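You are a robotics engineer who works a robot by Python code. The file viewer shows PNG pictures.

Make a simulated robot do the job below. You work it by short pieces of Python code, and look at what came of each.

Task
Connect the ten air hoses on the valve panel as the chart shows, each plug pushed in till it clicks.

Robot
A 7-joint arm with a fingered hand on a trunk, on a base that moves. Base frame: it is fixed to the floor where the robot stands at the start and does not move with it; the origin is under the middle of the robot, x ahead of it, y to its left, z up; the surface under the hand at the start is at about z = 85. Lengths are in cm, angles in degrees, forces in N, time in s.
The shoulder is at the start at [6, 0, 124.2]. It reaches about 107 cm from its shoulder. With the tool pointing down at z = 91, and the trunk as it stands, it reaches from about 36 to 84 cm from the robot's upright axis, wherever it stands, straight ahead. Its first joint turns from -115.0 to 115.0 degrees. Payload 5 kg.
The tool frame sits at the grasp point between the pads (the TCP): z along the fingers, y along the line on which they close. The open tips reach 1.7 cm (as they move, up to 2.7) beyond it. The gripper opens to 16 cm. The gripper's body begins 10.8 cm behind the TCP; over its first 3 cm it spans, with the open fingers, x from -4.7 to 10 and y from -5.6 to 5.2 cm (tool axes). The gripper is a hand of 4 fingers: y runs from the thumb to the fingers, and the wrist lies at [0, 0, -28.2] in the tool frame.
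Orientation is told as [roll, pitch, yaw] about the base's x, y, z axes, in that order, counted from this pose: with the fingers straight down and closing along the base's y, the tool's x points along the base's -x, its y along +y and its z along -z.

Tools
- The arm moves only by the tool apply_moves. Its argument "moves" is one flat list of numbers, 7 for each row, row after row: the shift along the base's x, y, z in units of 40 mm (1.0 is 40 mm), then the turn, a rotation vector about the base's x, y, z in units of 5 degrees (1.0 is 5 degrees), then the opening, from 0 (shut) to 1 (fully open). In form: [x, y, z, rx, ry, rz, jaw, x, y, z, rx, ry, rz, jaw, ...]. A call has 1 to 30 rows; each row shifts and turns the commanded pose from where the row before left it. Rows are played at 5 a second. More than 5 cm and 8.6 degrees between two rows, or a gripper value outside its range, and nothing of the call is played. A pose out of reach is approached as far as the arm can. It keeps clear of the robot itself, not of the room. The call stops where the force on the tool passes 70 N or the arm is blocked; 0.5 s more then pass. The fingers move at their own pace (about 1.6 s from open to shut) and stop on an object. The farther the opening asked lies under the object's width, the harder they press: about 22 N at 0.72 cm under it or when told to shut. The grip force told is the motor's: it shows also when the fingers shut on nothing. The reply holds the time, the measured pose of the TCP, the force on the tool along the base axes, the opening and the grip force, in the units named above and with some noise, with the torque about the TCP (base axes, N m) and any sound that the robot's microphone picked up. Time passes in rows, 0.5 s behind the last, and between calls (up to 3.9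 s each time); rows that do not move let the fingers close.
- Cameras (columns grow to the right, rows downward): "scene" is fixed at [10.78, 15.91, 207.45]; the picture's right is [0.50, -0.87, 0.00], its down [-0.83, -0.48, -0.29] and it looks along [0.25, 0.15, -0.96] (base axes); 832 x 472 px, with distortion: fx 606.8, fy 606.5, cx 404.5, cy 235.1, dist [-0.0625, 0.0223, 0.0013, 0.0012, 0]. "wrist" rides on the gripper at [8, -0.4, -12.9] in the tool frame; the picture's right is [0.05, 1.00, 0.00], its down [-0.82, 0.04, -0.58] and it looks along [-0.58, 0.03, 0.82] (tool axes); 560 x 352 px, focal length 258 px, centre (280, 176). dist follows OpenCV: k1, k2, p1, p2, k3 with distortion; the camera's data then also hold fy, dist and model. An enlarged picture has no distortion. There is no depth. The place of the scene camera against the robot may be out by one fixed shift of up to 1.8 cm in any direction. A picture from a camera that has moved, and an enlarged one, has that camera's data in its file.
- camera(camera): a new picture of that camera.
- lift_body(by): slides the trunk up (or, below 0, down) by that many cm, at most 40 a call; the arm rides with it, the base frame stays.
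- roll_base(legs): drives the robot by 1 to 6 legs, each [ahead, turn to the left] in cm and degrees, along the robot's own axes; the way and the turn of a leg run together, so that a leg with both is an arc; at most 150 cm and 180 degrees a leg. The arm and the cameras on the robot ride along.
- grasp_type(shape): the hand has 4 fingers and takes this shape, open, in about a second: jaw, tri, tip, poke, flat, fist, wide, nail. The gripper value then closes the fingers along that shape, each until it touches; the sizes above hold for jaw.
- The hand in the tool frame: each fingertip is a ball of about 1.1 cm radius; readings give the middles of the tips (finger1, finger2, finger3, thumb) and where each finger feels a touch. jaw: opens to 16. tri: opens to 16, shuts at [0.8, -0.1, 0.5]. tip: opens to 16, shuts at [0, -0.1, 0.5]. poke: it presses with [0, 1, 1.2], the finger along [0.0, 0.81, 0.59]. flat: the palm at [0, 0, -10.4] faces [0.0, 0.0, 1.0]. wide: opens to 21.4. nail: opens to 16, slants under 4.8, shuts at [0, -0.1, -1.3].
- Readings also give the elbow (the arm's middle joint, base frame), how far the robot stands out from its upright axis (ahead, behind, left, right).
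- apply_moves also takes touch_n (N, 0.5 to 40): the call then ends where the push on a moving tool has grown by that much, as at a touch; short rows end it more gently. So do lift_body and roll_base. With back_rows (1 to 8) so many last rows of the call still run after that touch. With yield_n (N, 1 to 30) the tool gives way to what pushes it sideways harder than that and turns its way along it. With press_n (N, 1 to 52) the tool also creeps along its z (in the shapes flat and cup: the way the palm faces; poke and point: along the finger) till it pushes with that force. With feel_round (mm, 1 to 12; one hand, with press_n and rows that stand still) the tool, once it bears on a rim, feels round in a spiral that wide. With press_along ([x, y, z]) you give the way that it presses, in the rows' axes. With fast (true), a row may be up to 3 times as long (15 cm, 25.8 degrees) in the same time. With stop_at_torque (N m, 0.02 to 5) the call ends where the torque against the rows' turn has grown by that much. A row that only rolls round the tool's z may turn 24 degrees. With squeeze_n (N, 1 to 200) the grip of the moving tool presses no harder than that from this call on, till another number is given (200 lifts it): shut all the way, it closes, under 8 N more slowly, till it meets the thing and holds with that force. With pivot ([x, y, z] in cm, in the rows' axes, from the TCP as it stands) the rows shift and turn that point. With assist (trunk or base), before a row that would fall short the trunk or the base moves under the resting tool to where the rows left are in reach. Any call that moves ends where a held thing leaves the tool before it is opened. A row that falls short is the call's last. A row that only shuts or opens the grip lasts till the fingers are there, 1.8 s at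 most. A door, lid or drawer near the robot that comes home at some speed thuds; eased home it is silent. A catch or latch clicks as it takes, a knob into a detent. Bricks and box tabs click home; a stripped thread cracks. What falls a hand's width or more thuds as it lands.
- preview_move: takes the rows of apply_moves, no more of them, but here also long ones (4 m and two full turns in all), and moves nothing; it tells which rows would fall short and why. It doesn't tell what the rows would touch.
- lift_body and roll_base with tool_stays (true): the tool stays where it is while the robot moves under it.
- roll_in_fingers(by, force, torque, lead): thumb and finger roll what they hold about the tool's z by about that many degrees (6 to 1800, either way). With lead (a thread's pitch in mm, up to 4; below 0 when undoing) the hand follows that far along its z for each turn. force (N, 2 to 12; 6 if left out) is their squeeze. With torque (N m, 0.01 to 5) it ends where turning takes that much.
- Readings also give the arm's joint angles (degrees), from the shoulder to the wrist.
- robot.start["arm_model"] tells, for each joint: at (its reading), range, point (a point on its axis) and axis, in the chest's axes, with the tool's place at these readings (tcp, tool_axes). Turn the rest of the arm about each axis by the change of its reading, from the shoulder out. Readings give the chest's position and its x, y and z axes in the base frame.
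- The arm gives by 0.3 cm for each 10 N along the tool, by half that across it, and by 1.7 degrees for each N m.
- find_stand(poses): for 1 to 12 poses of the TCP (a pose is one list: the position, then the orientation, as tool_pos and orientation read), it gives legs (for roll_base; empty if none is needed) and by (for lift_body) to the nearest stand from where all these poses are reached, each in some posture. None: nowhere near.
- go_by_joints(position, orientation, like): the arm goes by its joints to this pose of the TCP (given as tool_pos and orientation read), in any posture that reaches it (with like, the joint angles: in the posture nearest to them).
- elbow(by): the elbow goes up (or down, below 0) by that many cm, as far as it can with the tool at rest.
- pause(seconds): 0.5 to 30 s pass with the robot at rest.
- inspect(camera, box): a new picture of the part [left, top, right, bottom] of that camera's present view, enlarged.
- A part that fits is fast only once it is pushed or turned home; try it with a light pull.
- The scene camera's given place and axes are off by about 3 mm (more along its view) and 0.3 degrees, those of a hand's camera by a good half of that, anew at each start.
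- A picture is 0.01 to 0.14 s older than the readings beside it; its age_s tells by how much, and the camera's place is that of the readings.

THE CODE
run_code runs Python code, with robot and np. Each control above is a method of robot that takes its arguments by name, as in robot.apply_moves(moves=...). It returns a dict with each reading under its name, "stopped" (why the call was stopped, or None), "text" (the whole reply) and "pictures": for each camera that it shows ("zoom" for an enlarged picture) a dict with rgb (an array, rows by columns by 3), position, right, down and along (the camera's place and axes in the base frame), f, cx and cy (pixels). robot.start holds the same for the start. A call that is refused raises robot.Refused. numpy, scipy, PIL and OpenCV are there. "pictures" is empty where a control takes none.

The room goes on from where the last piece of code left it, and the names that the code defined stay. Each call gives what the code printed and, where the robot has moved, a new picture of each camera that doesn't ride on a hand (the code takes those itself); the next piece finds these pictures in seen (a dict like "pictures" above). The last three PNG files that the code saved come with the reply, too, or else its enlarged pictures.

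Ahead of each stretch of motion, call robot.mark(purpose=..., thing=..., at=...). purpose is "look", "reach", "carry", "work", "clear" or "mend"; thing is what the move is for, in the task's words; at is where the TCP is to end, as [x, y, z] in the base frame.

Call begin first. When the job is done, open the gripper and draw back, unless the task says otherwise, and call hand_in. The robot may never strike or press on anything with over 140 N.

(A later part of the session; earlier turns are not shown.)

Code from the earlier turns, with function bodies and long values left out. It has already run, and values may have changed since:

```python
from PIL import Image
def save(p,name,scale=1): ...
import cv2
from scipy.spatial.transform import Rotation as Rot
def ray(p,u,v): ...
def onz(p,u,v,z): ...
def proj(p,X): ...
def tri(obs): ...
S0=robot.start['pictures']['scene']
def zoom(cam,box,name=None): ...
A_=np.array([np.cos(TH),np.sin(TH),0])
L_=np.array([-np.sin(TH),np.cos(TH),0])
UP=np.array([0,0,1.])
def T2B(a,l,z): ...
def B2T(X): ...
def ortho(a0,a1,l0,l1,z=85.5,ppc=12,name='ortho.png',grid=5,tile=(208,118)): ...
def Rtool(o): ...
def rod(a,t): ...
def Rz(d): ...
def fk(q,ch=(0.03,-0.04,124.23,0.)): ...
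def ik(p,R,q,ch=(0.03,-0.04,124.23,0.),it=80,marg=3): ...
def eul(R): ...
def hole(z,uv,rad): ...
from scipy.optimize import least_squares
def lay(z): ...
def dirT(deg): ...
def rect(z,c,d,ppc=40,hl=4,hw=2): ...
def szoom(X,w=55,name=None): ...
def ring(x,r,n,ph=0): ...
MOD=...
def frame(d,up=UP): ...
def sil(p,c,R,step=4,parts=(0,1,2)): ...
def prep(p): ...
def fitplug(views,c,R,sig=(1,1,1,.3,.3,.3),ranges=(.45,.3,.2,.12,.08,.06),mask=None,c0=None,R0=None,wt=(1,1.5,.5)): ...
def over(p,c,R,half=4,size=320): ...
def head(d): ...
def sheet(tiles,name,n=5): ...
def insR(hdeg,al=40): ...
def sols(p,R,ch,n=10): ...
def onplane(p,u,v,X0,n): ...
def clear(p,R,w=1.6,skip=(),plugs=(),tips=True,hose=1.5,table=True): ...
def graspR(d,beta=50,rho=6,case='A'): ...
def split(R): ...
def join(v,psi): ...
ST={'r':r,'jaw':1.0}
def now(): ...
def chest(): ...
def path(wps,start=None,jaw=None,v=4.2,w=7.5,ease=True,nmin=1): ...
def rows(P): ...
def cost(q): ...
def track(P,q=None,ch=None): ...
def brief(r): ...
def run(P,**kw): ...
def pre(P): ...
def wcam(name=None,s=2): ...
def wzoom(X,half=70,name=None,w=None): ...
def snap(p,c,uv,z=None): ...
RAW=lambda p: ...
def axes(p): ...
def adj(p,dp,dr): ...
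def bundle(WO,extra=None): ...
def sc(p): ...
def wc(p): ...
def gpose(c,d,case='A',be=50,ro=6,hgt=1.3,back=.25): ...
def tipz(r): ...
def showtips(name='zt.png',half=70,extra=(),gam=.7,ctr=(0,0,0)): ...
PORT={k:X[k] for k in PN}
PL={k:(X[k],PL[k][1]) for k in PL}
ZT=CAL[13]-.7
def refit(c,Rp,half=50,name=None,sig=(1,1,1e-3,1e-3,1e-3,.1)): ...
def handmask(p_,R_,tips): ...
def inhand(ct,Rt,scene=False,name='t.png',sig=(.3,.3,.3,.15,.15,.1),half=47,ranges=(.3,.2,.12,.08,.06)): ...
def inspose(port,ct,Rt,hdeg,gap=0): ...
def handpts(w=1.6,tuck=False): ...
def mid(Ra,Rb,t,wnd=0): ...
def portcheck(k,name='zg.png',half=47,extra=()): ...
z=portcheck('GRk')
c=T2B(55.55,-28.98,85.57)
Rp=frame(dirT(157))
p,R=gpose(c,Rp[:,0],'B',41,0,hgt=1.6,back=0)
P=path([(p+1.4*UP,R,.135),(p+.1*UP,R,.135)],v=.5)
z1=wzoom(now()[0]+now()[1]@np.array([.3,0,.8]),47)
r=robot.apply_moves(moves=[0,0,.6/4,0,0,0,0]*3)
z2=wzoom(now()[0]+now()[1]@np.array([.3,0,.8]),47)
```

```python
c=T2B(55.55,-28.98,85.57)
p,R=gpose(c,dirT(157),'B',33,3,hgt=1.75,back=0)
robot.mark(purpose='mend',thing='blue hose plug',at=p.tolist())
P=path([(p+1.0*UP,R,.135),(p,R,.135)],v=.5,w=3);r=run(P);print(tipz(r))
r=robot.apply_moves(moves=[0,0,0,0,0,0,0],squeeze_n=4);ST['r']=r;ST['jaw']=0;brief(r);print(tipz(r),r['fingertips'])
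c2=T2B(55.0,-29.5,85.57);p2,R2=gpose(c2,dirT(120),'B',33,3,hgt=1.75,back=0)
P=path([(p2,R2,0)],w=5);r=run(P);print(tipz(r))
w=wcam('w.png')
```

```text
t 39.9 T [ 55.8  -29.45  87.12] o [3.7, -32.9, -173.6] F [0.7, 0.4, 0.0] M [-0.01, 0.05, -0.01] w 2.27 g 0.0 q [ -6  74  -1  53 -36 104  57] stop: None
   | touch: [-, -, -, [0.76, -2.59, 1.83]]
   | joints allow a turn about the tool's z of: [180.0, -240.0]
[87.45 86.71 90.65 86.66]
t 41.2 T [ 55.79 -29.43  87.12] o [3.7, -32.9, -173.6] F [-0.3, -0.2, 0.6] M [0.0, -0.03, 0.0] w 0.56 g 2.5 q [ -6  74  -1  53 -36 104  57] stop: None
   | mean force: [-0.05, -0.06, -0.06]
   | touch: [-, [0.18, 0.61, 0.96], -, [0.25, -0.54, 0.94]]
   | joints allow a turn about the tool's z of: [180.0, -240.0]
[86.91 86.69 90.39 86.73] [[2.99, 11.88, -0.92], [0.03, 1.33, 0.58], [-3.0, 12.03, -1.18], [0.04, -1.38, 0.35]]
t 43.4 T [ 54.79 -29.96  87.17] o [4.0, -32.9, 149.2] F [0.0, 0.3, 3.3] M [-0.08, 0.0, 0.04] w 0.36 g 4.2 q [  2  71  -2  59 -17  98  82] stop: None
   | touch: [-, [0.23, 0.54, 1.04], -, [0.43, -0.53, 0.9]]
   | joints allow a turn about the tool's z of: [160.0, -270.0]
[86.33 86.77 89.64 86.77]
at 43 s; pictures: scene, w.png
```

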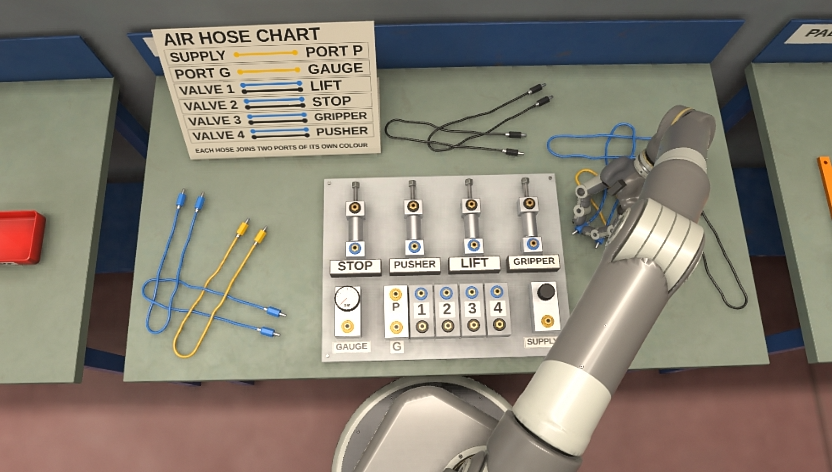

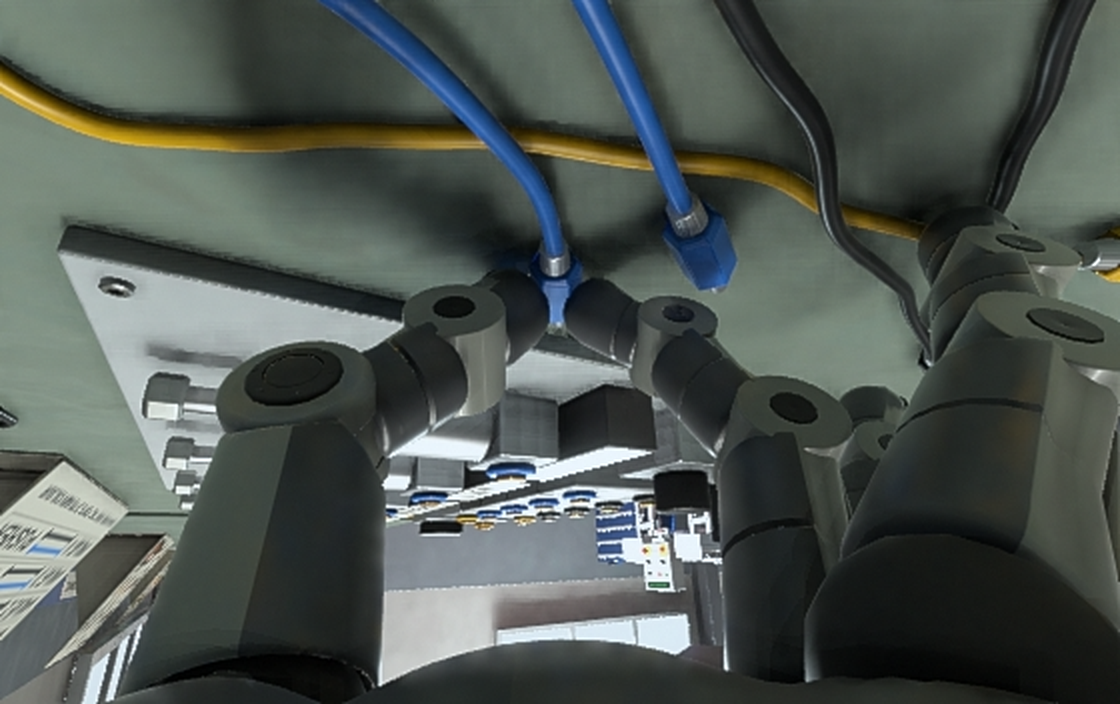

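```python
def npose(c,d,case='B',be=45,ro=7,hgt=0.,cross=.2):
    """nail grasp: the thumb nail's low corner hgt over the bench, the nail edges cross the plug's side edges 'cross' ahead of its middle"""
    R=graspR(d,be,ro,case);s=1 if case=='B' else -1
    N=np.array([0,-.25,.1]);low=N+[s*.75,-1.3,0]
    p=np.array(c,float)-R@N;p[2]=ZT+hgt-(R@low)[2]
    n=p+R@N;x=R[:,0];t=(ZT+hgt+.7-n[2])/x[2];q=n+t*x;dd=np.array([d[0],d[1],0]);dd/=np.linalg.norm(dd);nn=np.cross(UP,dd)
    p=p+dd*((c-q)@dd+cross)+nn*((c-q)@nn);return p,R
p,R=now();c=T2B(55.0,-29.5,85.57);pg,Rg=npose(c,dirT(120))
robot.mark(purpose='mend',thing='blue hose plug',at=pg.tolist())
P=path([(p+.5*UP,R,.1),(pg+7*UP,Rg,.3)],v=1.5);r=run(P)
r=robot.grasp_type(shape='nail');ST['r']=r;ST['jaw']=1
P=path([(pg+3*UP,Rg,.14)],nmin=9);P=[P[0]]+[(a,b,.14) for a,b,j in P[1:]];r=run(P);print(r['fingertips'])
c,Rp=refit(c,frame(dirT(122)),half=60,name='t.png',sig=(1,1,1e-3,.1,1e-3,.2));w=wcam('w.png')
```

```text
t 44.9 T [ 54.73 -29.39  92.57] o [9.1, -44.4, 144.9] F [0.3, 0.8, -0.4] M [-0.01, 0.02, 0.01] w 4.68 g 0.0 q [  2  77  -2  43 -31 130  68] stop: None
   | joints allow a turn about the tool's z of: [140.0, -250.0]
t 48.1 T [ 54.89 -29.35  88.6 ] o [9.6, -44.7, 144.5] F [1.0, 0.4, 0.2] M [0.0, -0.01, 0.01] w 3.73 g 0.1 q [  2  83  -3  37 -31 130  68] stop: None
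   | joints allow a turn about the tool's z of: [140.0, -250.0]
[[2.99, 12.5, -1.55], [0.01, 2.18, -1.12], [-3.01, 12.52, -1.46], [-0.02, -3.18, -1.55]]
refit [ 54.14 -29.34  85.57] moved [0.59 0.64 0.  ] 144.0 0.7
at 48 s; pictures: scene, t.png, w.png
```

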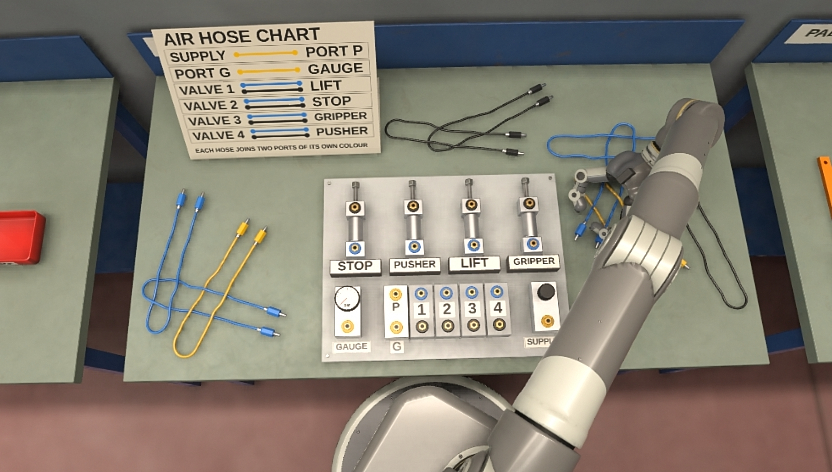

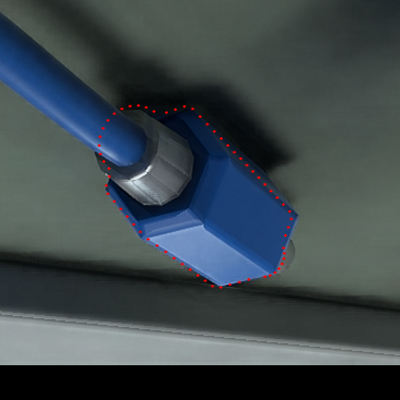

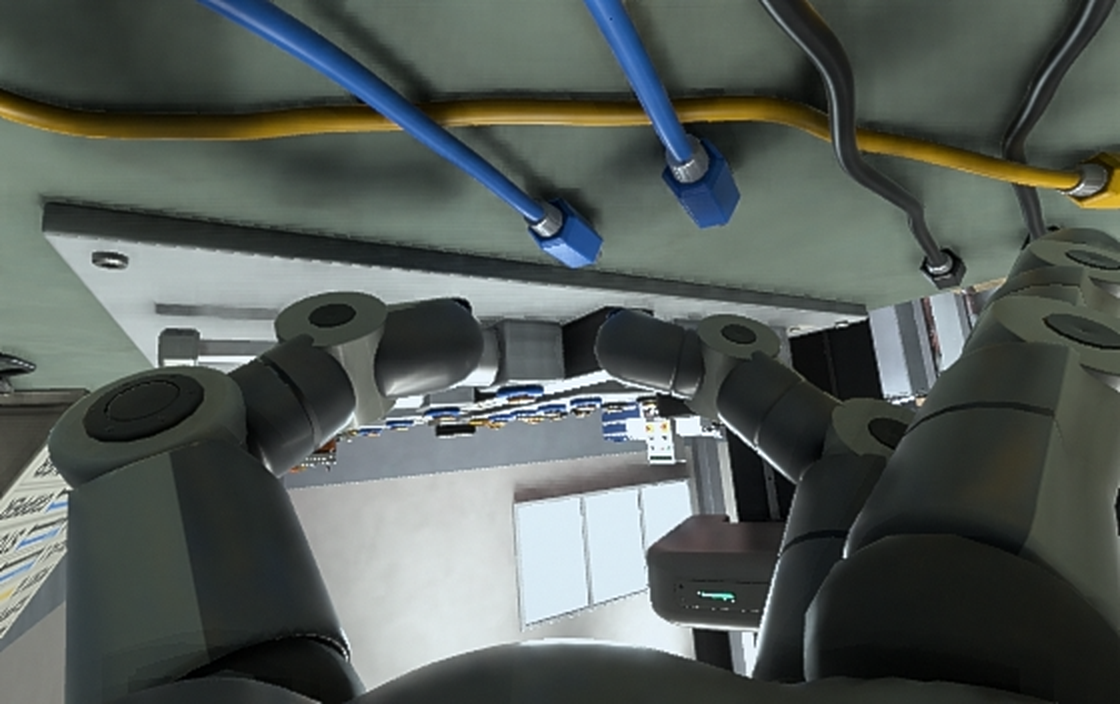

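```python
zs=szoom(c,55,'zs.png');c,Rp,q=fitplug([zs],T2B(54.6,-29.3,85.57),frame(dirT(152)),sig=(1,1,1e-3,1e-3,1e-3,.3));print(B2T(c),head(Rp[:,0]),q);PL['B4L']=(c,Rp)
c3,R3,q=fitplug([szoom(PL['B4R'][0])],*PL['B4R'],sig=(1,1,1e-3,1e-3,1e-3,.3));print(B2T(c3),head(R3[:,0]),q);PL['B4R']=(c3,R3)
SHAPE='nail'
def handpts(w=1.6,tuck=False):
    P=[]
    def seg(a,b,r0,r1,n=4):
        for t in np.linspace(0,1,n): P.append([*(np.array(a)*(1-t)+np.array(b)*t),r0*(1-t)+r1*t])
    for x in (3,-3):
        for a,b,c in [((12.35,-1.4),(10.5,-3.9),(7.9,-7.2))]+([((10,.2),(9,-2.9),(7.1,-6.6))] if w<1.5 else []):
            seg((x,*a),(x,*b),1.05,1.25);seg((x,*b),(x,*c),1.25,1.45);seg((x,*c),(x,2.8,-11),1.45,1.45,5)
    y=w/2+1.15
    for s in (1,-1):
        o=-.25;k=1.0 if s>0 else 1.15
        if SHAPE=='tip': a,b,c=(o+s*y,.5),(o+s*(y+2.1),-1.8),(s*(y*.5+4.6),-5.5)
        else: a,b,c=(o+s*y,-1.25),(o+s*(y+2.75),-2.3),(s*(y*.6+5.6),-5.6)
        seg((0,*a),(0,*b),1.05*k,1.2*k);seg((0,*b),(0,*c),1.2*k,1.45*k);seg((0,*c),(0,s*3,-11),1.45*k,1.6,5)
    for x in (-2.7,0,2.7):
        for y in (-2.8,0,2.8): P.append([x,y,-12.8,2.4])
    seg((0,0,-16),(0,0,-28),5,5);P.append([8.6,-.4,-13.8,2.0]);seg((4,0,-15),(8,0,-14.5),1,1,3)
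    return np.array(P)
for yaw in (120,125,130,135,140):
    pg,Rg=npose(c,dirT(yaw));print(yaw,clear(pg,Rg,2.3,plugs=[('B4R',PL['B4R'])]))
```

```text
[ 54.13 -29.39  85.57] 146.17028360914105 0.8849557522123894
[ 53.76 -33.15  85.58] 164.1975784445889 0.2857142857142857
120 [(-0.1, 'B4R', [0, 3, -2]), (0.1, 'table', [3, 12, -1]), (1.8, 'box0', [0, -5, -2])]
125 [(-0.2, 'B4R', [0, 3, -2]), (0.1, 'table', [3, 12, -1]), (1.3, 'box0', [0, -5, -2])]
130 [(-0.2, 'B4R', [0, 3, -2]), (0.1, 'table', [3, 12, -1]), (0.9, 'box0', [0, -5, -2])]
135 [(-0.2, 'B4R', [0, 3, -2]), (0.1, 'table', [3, 12, -1]), (0.6, 'box0', [0, -5, -2])]
140 [(-0.2, 'B4R', [0, 3, -2]), (0.1, 'table', [3, 12, -1]), (0.3, 'box0', [0, -5, -2])]
at 48 s; pictures: zs.png
```

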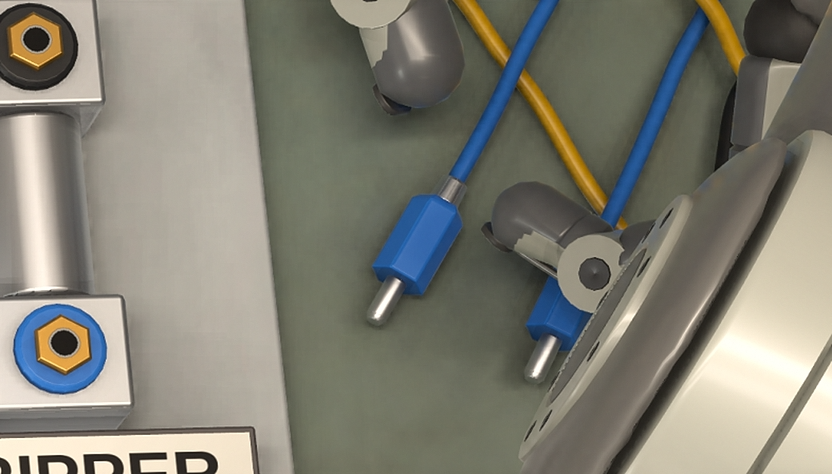

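```python
pg,Rg=npose(c,dirT(141),ro=7.5)
robot.mark(purpose='mend',thing='blue hose plug',at=pg.tolist())
P=path([(pg+1.8*UP,Rg,.14),(pg+.25*UP,Rg,.14)],v=.7,w=5);print(pre(P));r=run(P);print(tipz(r),r['fingertips'])
r=robot.apply_moves(moves=[0,0,0,0,0,0,.14]*4,press_n=6,press_along=[0,0,-1]);ST['r']=r;brief(r);print(tipz(r),r['fingertips'])
zz=showtips(half=110,ctr=(0,0,-.5))
```

```text
every row is in reach
t 50.2 T [ 53.81 -29.67  86.02] o [11.1, -44.7, 164.3] F [0.6, 0.0, 0.2] M [0.02, -0.01, -0.02] w 2.22 g 0.1 q [ -3  91  -6  26 -47 140  48] stop: None
   | joints allow a turn about the tool's z of: [150.0, -230.0]
[86.71 87.12 90.87 86.66] [[2.99, 12.5, -1.55], [0.04, 2.18, -1.19], [-3.01, 12.52, -1.46], [-0.05, -2.43, -1.34]]
t 51.3 T [ 53.85 -29.63  85.7 ] o [11.4, -44.3, 164.0] F [0.3, 1.8, 6.4] M [-0.19, -0.07, 0.03] w 2.31 g 0.0 q [ -3  91  -6  25 -47 141  48] stop: None
   | mean force: [-0.08, 0.54, 3.73]
   | touch: [-, [0.68, 3.62, -0.98], -, [0.78, -2.52, -0.29]]
   | joints allow a turn about the tool's z of: [150.0, -220.0]
[86.47 86.79 90.6  86.33] [[2.99, 12.5, -1.55], [0.09, 2.13, -1.22], [-3.01, 12.52, -1.46], [-0.05, -2.43, -1.34]]
at 51 s; pictures: scene, zt.png
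```

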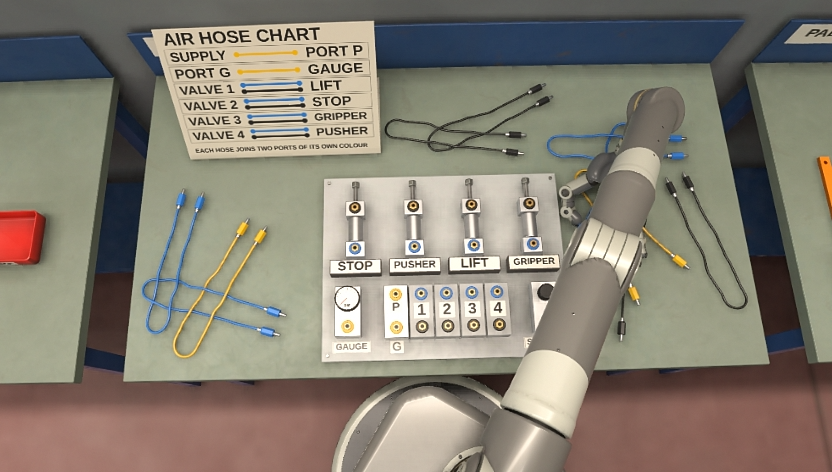

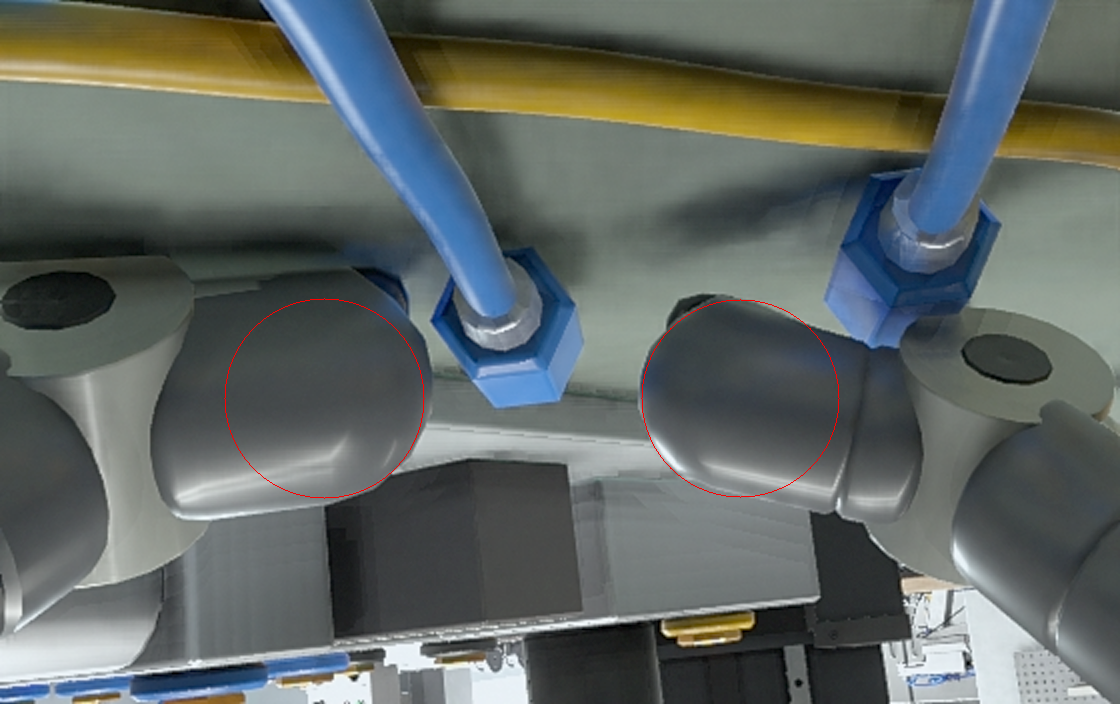

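```python
r=robot.apply_moves(moves=[0,0,0,0,0,0,0]*2,press_n=7,press_along=[0,0,-1],squeeze_n=10);ST['r']=r;ST['jaw']=0;brief(r);print(tipz(r),r['fingertips'])
zz=showtips(half=70,ctr=(0,0,-.5))
```

```text
t 53.2 T [ 53.9  -29.72  85.7 ] o [12.3, -44.0, 163.4] F [0.6, -0.7, 7.7] M [-0.64, -0.06, 0.06] w 0.86 g 9.8 q [ -4  91  -6  25 -47 140  48] stop: None
   | mean force: [0.16, -0.68, 8.2]
   | touch: [[3.75, 11.54, -0.06], [0.5, 1.35, -0.44], -, [0.11, -0.91, -0.39]]
   | joints allow a turn about the tool's z of: [150.0, -220.0]
[85.97 86.69 89.24 86.46] [[2.96, 11.68, -0.76], [0.03, 1.32, -1.15], [-2.96, 10.28, 0.13], [-0.04, -1.61, -1.39]]
at 53 s; pictures: scene, zt.png
```

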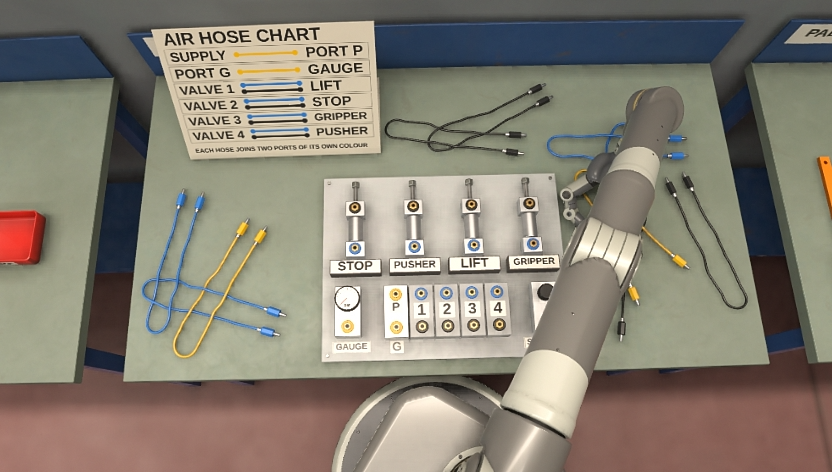

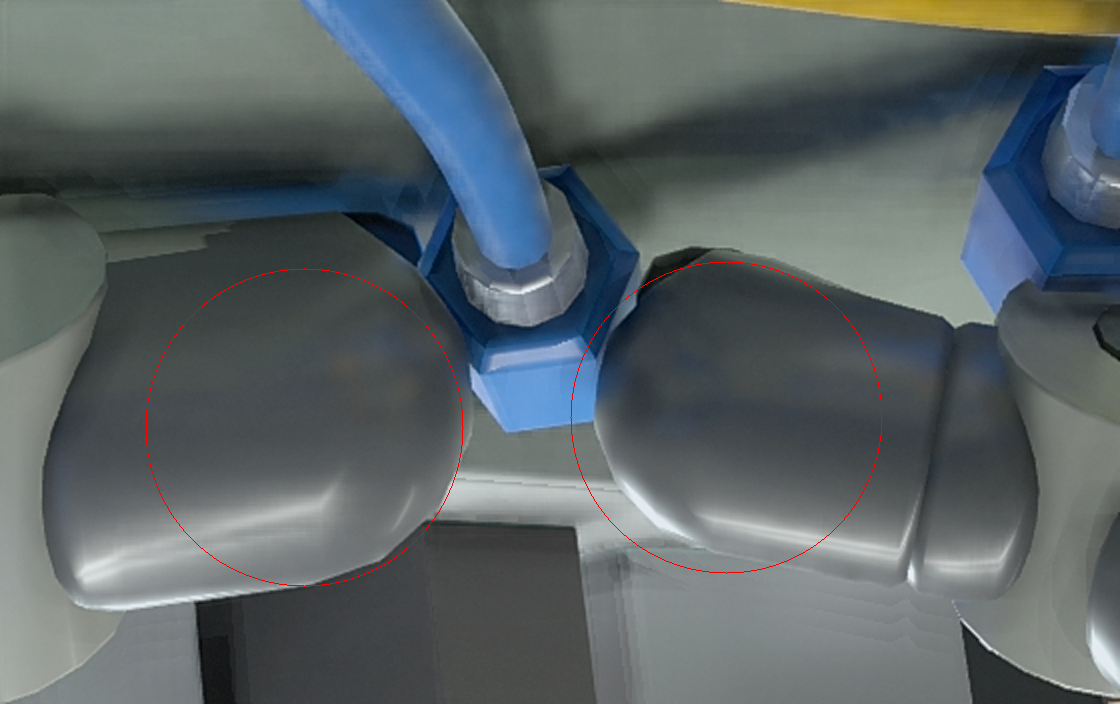

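```python
p,R=now();robot.mark(purpose='carry',thing='blue hose plug',at=(p+2*UP).tolist())
r=robot.apply_moves(moves=[0,0,.5/4,0,0,0,0]*5);ST['r']=r;brief(r);print(tipz(r),r['fingertips'])
zz=showtips(half=70,ctr=(0,0,-.5));zs=szoom(p,55,'zs.png')
```

```text
t 54.7 T [ 53.91 -29.72  88.04] o [10.8, -44.6, 164.6] F [-0.4, -0.3, -0.4] M [-0.01, -0.01, 0.0] w 0.64 g 4.4 q [ -4  87  -6  30 -46 139  48] stop: None
   | touch: [-, [0.39, 0.6, -0.16], -, [0.51, -0.77, -0.2]]
   | joints allow a turn about the tool's z of: [160.0, -230.0]
[87.24 89.07 91.41 88.83] [[3.0, 10.12, 0.06], [0.03, 1.41, -1.23], [-3.0, 10.07, 0.12], [-0.04, -1.61, -1.39]]
at 55 s; pictures: scene, zt.png, zs.png
```

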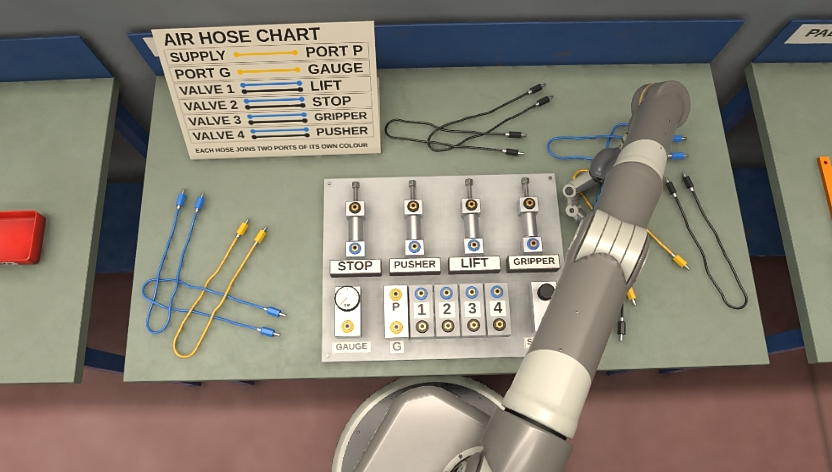

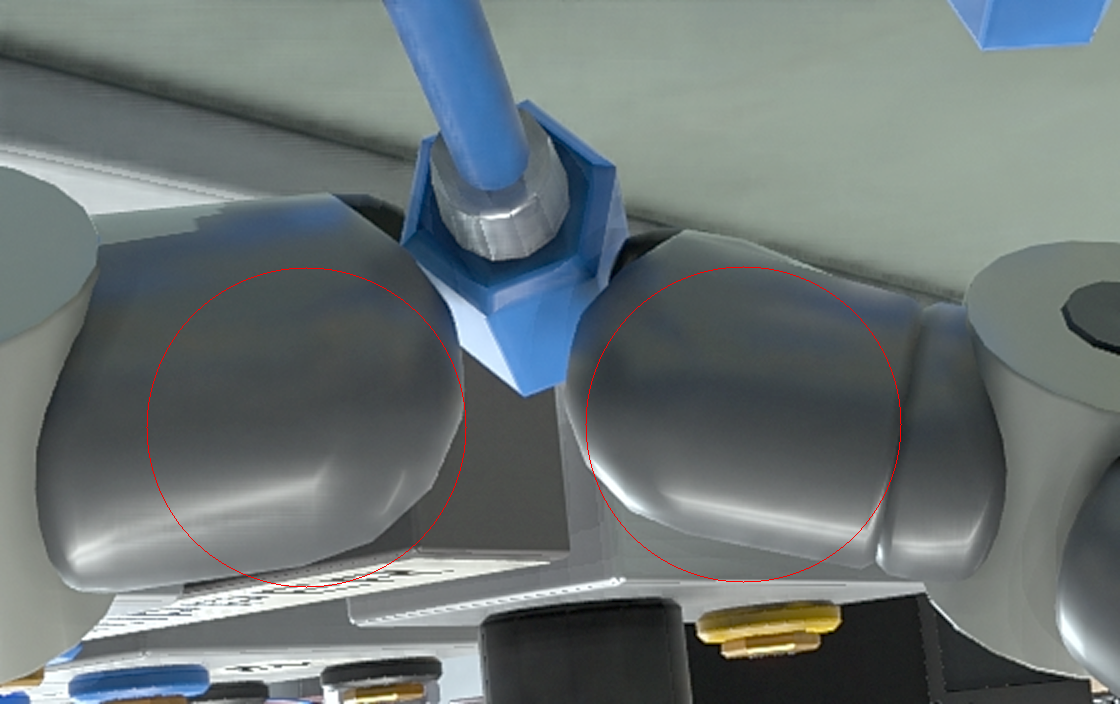

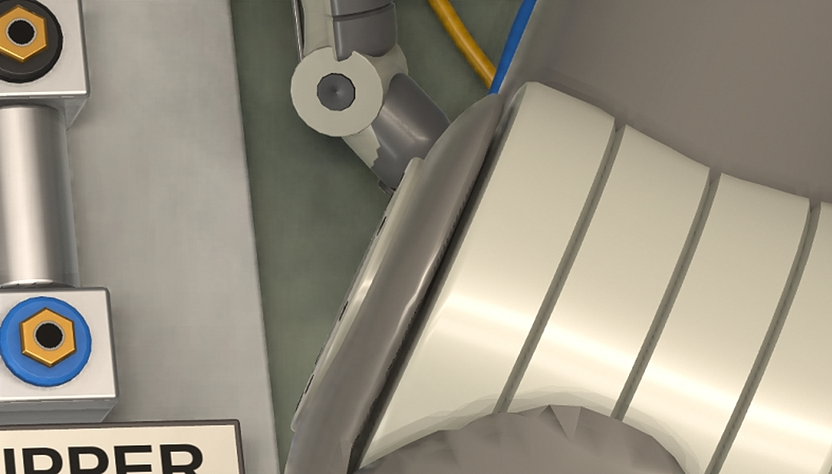

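```python
def handmask(p_,R_,tips):
    B=[(p_+R_@np.array(tips[1]),1.2),(p_+R_@np.array(tips[3]),1.4)]
    H=handpts(1.0);B+=[(p_+R_@h[:3],h[3]) for h in H if h[2]<-1.5 and np.linalg.norm(h[:3]-[8.6,-.4,-13.8])>5]
    def m(pic,X,I):
        o=np.array(pic['position']);D=X-o;L=np.linalg.norm(D,axis=1);D=D/L[:,None];ok=np.ones(len(X),bool)
        for c,rr in B:
            t=np.minimum(D@(c-o),L);ok&=np.linalg.norm(o+D*t[:,None]-c,axis=1)>rr
        return ok
    return m
def tframe(al,roll=0,side=0):
    d=np.array([np.sin(np.radians(al)),np.sin(np.radians(side)),np.cos(np.radians(al))]);d/=np.linalg.norm(d)
    y=np.array([0,1.,0]);y-=d*(y@d);y/=np.linalg.norm(y);return np.c_[d,y,np.cross(d,y)]@rod(np.array([1.,0,0]),np.radians(roll))
zA=wzoom(now()[0],47)
ct,Rt=inhand(np.array([.8,-.05,0.]),tframe(-48,30),sig=(.5,.3,.3,.3,.15,.15),name='t0.png')
r=robot.pause(seconds=2);ST['r']=r;brief(r);print(r['fingertips'])
zB=wzoom(now()[0],47);sheet([zA['rgb'],zB['rgb']],'t1.png')
if r['width']>.2: ct,Rt=inhand(ct,Rt)
```

```text
in hand c [ 0.31 -0.24  0.42] d [-0.77  0.05  0.64] alpha -50.1 side 2.6 tip [-1.7  -0.12  2.1 ] q 0.64
t 56.7 T [ 53.89 -29.71  88.03] o [10.8, -44.6, 164.6] F [-0.2, 0.5, -0.7] M [-0.03, 0.01, -0.02] w 0.63 g 4.3 q [ -4  87  -6  30 -46 139  48] stop: None
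   | mean force: [-0.11, 0.03, -0.1]
   | touch: [-, [0.34, 0.64, -0.16], -, [0.59, -0.75, -0.13]]
[[2.95, 10.22, 0.11], [0.03, 1.41, -1.23], [-3.02, 10.21, 0.11], [-0.04, -1.61, -1.39]]
in hand c [ 0.24 -0.35  0.5 ] d [-0.81 -0.06  0.59] alpha -53.9 side -3.5 tip [-1.87 -0.51  2.04] q 0.67
at 57 s; pictures: scene, t0.png, t1.png, t.png
```

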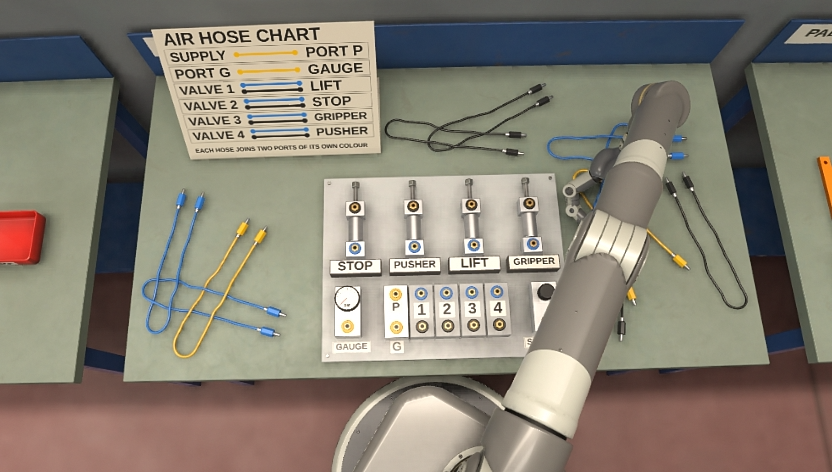

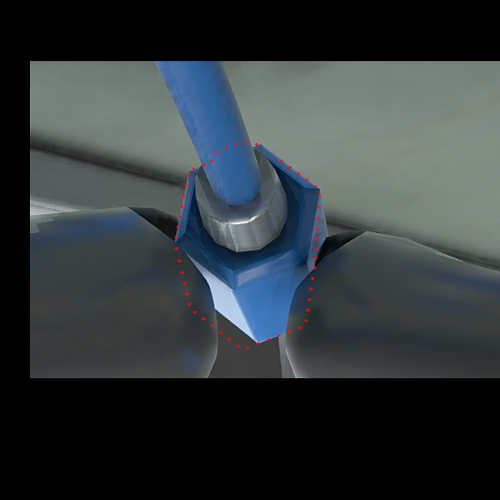

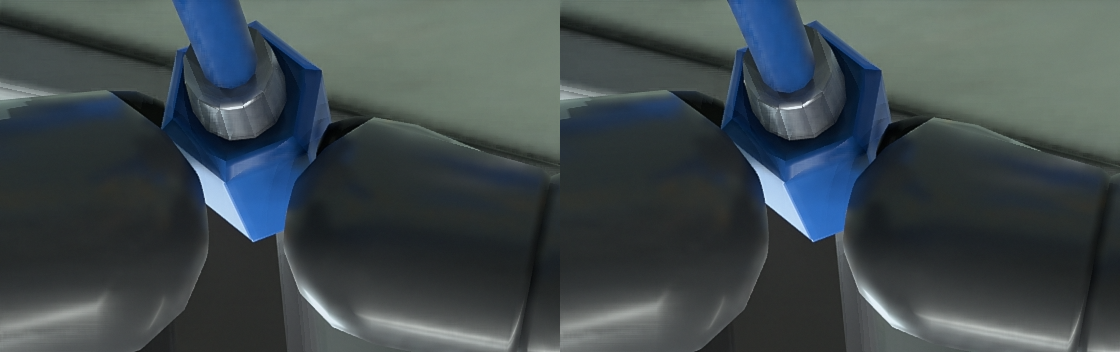

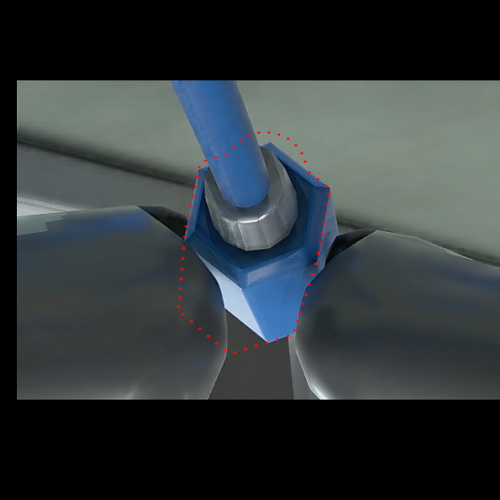

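```python
def pnp(z,pts,ct,Rt):
    p,R=now();z=wc(z);M=np.array([m for m,uv in pts]);U=np.array([uv for m,uv in pts],float)
    f=lambda x:(proj(z,p+(ct+x[:3]+M@(Rot.from_rotvec(x[3:]).as_matrix()@Rt).T)@R.T)-U).ravel()
    s=least_squares(f,np.zeros(6),loss='soft_l1');ct=ct+s.x[:3];Rt=Rot.from_rotvec(s.x[3:]).as_matrix()@Rt;d=Rt[:,0]
    print('pnp',ct,d,'alpha',round(np.degrees(np.arctan2(d[0],d[2])),1),'side',round(np.degrees(np.arcsin(d[1])),1),'tip',ct+2.62*d,s.fun.round(1));return ct,Rt
B_=MOD[0]
pts=[(B_[6],(315,162)),(B_[7],(228,179)),(B_[8],(162,125)),(B_[9],(178,52)),(B_[10],(252,21)),(B_[11],(321,69)),(B_[1],(254,242)),(B_[5],(331,120))]
ct,Rt=pnp(zB,pts,np.array([.3,-.1,.4]),tframe(-48,40,6))
p,R=now();save(over(wc(zB),p+R@ct,R@Rt,2.2,500),'t.png')
for hd in range(-180,180,15):
    pi,Ri=inspose('GRb',ct,Rt,hd,-1.3);P=path([(p+6*UP,R,0),(pi+5*UP,Ri,0)]);Q,e,mg=track(P)
    print(hd,len(P),round(e,1),mg.min().round(),Q[-1].round(),clear(pi+.5*UP,Ri,.7,skip=['GRb'])[:2])
```

```text
pnp [ 0.26 -0.16  0.59] [-0.73  0.12  0.67] alpha -47.7 side 6.8 tip [-1.66  0.15  2.34] [ -6.5 -12.3   0.6   2.7   0.9   6.8  -1.3  -0.2   2.8  -0.5  -0.2  -0.4  -1.3  -2.7   0.9  21.2]
-180 17 0.8 1.0 [ 61.  59.  58. 146.  19. -38.  37.] [(2.1, 'box5', [-3, 6, -8]), (2.4, 'box15', [-3, 9, -3])]
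-165 18 0.0 5.0 [ 73.  70.  65. 142.  40. -23. -14.] [(2.4, 'box16', [0, 1, -1]), (2.4, 'table', [-3, 10, 0])]
-150 19 0.0 14.0 [ 57.  50.  47. 133.  74.  16. -68.] [(2.4, 'box16', [0, 1, -1]), (2.4, 'table', [-3, 10, 0])]
-135 20 0.0 23.0 [ 41.  44.  30. 124.  46.  39. -58.] [(2.4, 'box16', [0, 1, -1]), (2.4, 'table', [-3, 10, 0])]
-120 21 0.0 24.0 [ 30.  45.  20. 114.  31.  56. -60.] [(1.9, 'box0', [-3, 10, 0]), (2.4, 'box16', [0, 1, -1])]
-105 22 0.0 24.0 [ 22.  48.  14. 104.  18.  70. -65.] [(1.8, 'box0', [-3, 10, 0]), (2.4, 'box16', [0, 1, -1])]
-90 23 0.0 24.0 [ 15.  52.  10.  94.   6.  83. -72.] [(0.6, 'box16', [-3, 10, 0]), (1.7, 'box17', [-3, 10, 0])]
-75 24 0.0 24.0 [ 10.  56.   9.  85.  -6.  94. -80.] [(-1.1, 'box16', [-3, 10, -1]), (-0.7, 'box17', [-3, 10, 0])]
-60 26 0.0 23.0 [  6.  59.  10.  77. -19. 105. -89.] [(-1.1, 'box16', [-3, 10, -1]), (-0.6, 'GRk', [-3, 9, -2])]
-45 27 0.0 23.0 [  2.  62.  11.  71. -31. 113. -99.] [(-0.1, 'box16', [-3, 9, -2]), (0.4, 'GRk', [-3, 9, -3])]
-30 28 1.7 1.0 [-45.  89. -77.  72. -11. 163. 171.] [(1.3, 'box13', [-3, 12, -1]), (1.5, 'box16', [-3, 8, -4])]
-15 26 0.0 3.0 [-47.  91. -77.  66. -14. 160. 169.] [(-1.0, 'box13', [-3, 12, -1]), (0.3, 'LIk', [-3, 12, -1])]
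0 25 0.0 3.0 [-53.  92. -79.  69.  -7. 147. 169.] [(-1.0, 'box13', [-3, 12, -1]), (1.1, 'LIk', [-3, 11, -3])]
15 24 0.0 3.0 [-60.  92. -80.  74.  -0. 132. 169.] [(-1.0, 'box13', [-3, 10, 0]), (0.0, 'LIb', [-3, 12, -1])]
30 23 0.0 2.0 [-68.  91. -79.  81.   5. 115. 169.] [(-1.1, 'LIb', [-3, 12, -2]), (-1.1, 'box13', [-3, 10, -1])]
45 21 0.0 2.0 [-76.  89. -77.  90.  10.  98. 169.] [(-1.1, 'box12', [-3, 10, -1]), (0.1, 'box13', [-3, 9, -2])]
60 20 0.0 2.0 [-83.  85. -73.  99.  14.  79. 169.] [(-1.0, 'box1', [-3, 12, -1]), (-0.5, 'box12', [-3, 9, -2])]
75 19 0.0 3.0 [-89.  79. -70. 109.  17.  59. 169.] [(-1.1, 'box1', [-3, 10, -1]), (-1.1, '4b', [-3, 12, -2])]
90 18 0.0 3.0 [-93.  73. -66. 119.  19.  38. 169.] [(-0.5, 'box1', [-3, 12, -1]), (0.0, '4b', [-3, 10, -4])]
105 18 0.0 3.0 [-95.  66. -61. 129.  19.  16. 169.] [(-1.1, 'box2', [-3, 10, 0]), (-0.3, 'box5', [-3, 10, 0])]
120 17 0.0 3.0 [-92.  59. -57. 138.  18.  -6. 169.] [(-1.2, 'box5', [-3, 9, -2]), (-1.1, 'box2', [-3, 10, -1])]
135 17 0.0 2.0 [-74.  44. -42. 145.  36. -34. 142.] [(-1.3, 'box5', [-3, 8, -4]), (-1.1, 'box2', [-3, 10, -1])]
150 16 1.7 1.0 [-22.  32.   2. 146.  40. -52. 109.] [(-1.0, 'box5', [-3, 8, -4]), (0.1, 'box2', [-3, 9, -2])]
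165 17 2.4 1.0 [ 26.  38.  35. 146.  20. -48.  82.] [(0.6, 'box5', [-3, 7, -7]), (1.6, 'box2', [-3, 8, -4])]
at 57 s; pictures: t.png
```

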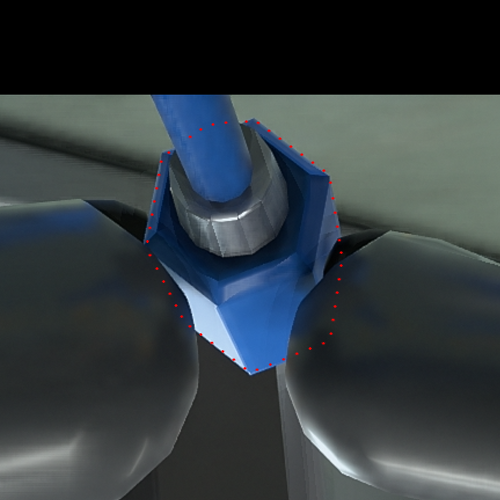

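```python
p,R=now();pi,Ri=inspose('GRb',ct,Rt,-120,1.0)
P=path([(p+3.5*UP,mid(R,Ri,.08),0),((p+pi)/2*[1,1,0]+96.5*UP,mid(R,Ri,.5),0),(pi+2*UP,mid(R,Ri,.97),0),(pi,Ri,0)],v=2.2,w=6.5)
print(len(P),pre(P),sorted([clear(a,b,.6,skip=['GRb'])[0] for a,b,j in P])[:3])
robot.mark(purpose='carry',thing='blue hose plug to GRIPPER port',at=pi.tolist())
r=run(P);print(r['fingertips']);w=wcam('w.png');zs=szoom(PORT['GRb']+2*UP,55,'zs.png');zz=showtips(half=60,ctr=(0,0,1))
```

```text
23 every row is in reach [(1.2, 'table', [3, 10, 0]), (1.8, 'table', [3, 10, 0]), (3.1, 'table', [3, 10, 0])]
t 61.5 T [ 49.86 -18.51  93.66] o [-10.1, 47.5, -102.6] F [-0.3, -0.3, -0.5] M [-0.01, -0.01, -0.02] w 0.56 g 4.1 q [ 52  60  46 114   2  41 -31] stop: None
   | touch: [-, [0.42, 0.62, -0.22], -, [0.27, -0.81, -0.21]]
   | joints allow a turn about the tool's z of: [300.0, -190.0]
[[3.02, 9.37, 0.36], [0.03, 1.41, -1.23], [-3.02, 9.43, 0.48], [0.01, -1.54, -1.4]]
at 62 s; pictures: scene, w.png, zs.png, zt.png
```

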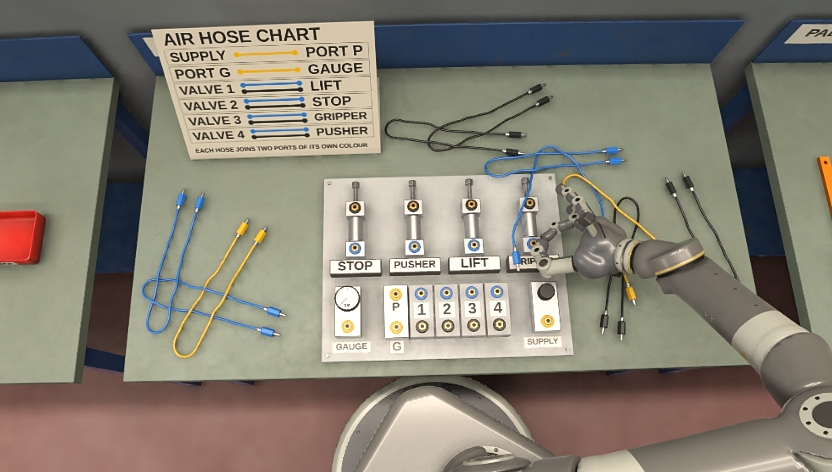

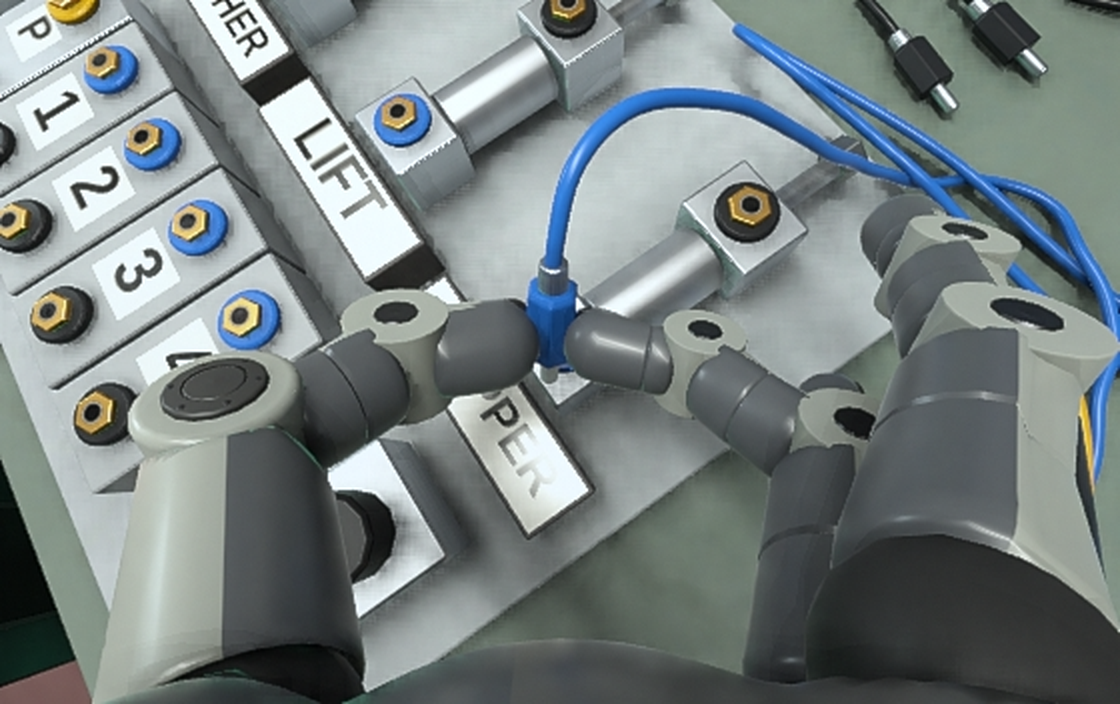

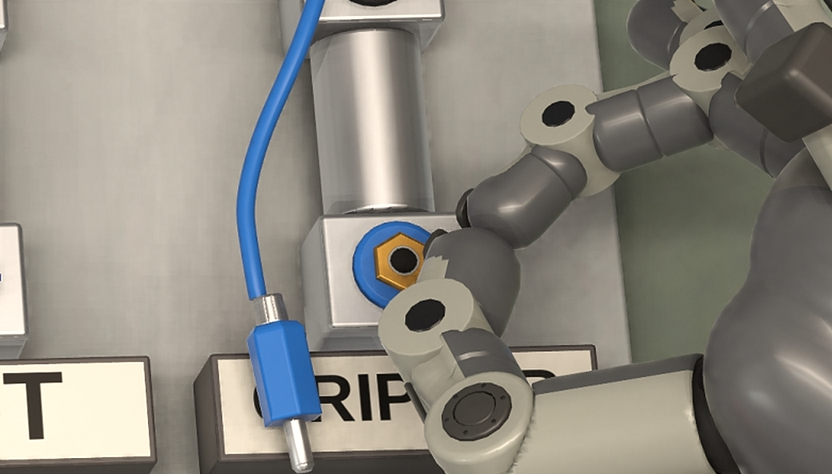

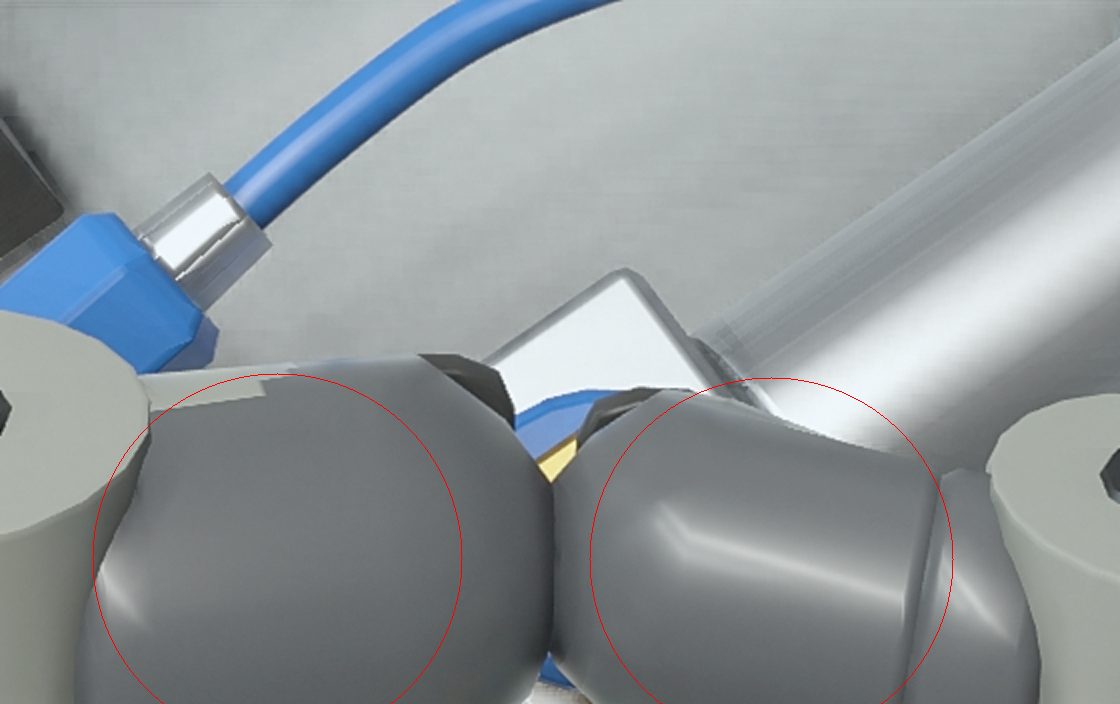

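```python
def ortho(a0,a1,l0,l1,z=85.3,ppc=12,name='ortho.png',grid=5,tile=(208,118)):
    H=int((a1-a0)*ppc);W=int((l1-l0)*ppc)
    aa=a1-(np.arange(H)+.5)/ppc; ll=l1-(np.arange(W)+.5)/ppc
    X=aa[:,None,None]*A_+ll[None,:,None]*L_+z*UP
    uv=proj(sc(S0),X);out=np.zeros((H,W,3),np.uint8)
    u0,v0=np.maximum(uv.reshape(-1,2).min(0),0);u1,v1=np.minimum(uv.reshape(-1,2).max(0),[831,471])
    for u in np.arange(u0,u1,tile[0]-12):
        for v in np.arange(v0,v1,tile[1]-12):
            uu=min(max(u-3,0),832-tile[0]);vv=min(max(v-3,0),472-tile[1])
            zp=sc(zoom('scene',[uu,vv,uu+tile[0],vv+tile[1]]));m=proj(zp,X).astype(np.float32)
            ok=(m[...,0]>1)&(m[...,0]<zp['rgb'].shape[1]-2)&(m[...,1]>1)&(m[...,1]<zp['rgb'].shape[0]-2)
            w=cv2.remap(zp['rgb'],m[...,0],m[...,1],cv2.INTER_LINEAR);out[ok]=w[ok]
    for a in np.arange(np.ceil(a0/grid)*grid,a1,grid):
        y=int((a1-a)*ppc);cv2.putText(out,'%d'%a,(4,y+4),0,0.45,(255,255,255),1)
        for l in np.arange(np.ceil(l0/grid)*grid,l1,grid): cv2.circle(out,(int((l1-l)*ppc),y),1,(255,0,0),-1)
    for l in np.arange(np.ceil(l0/grid)*grid,l1,grid):
        x=int((l1-l)*ppc);cv2.putText(out,'%d'%l,(x-10,14),0,0.45,(255,255,255),1)
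    Image.fromarray(out).save(name)
ortho(26,92,-66,8,ppc=15)
w=wcam('w.png');r=robot.camera(camera='wrist');print({k:v for k,v in r.items() if k not in('pictures',)})
zs=szoom(T2B(47,-15,89.5),55)
c0=onz(zs,*proj(zs,T2B(47,-15,89.5)),89.5);save(zs,'zs.png')
```

```text
{'stopped': None, 'text': 'taken', 'taken': ''}
at 62 s; pictures: ortho.png, w.png, zs.png
```

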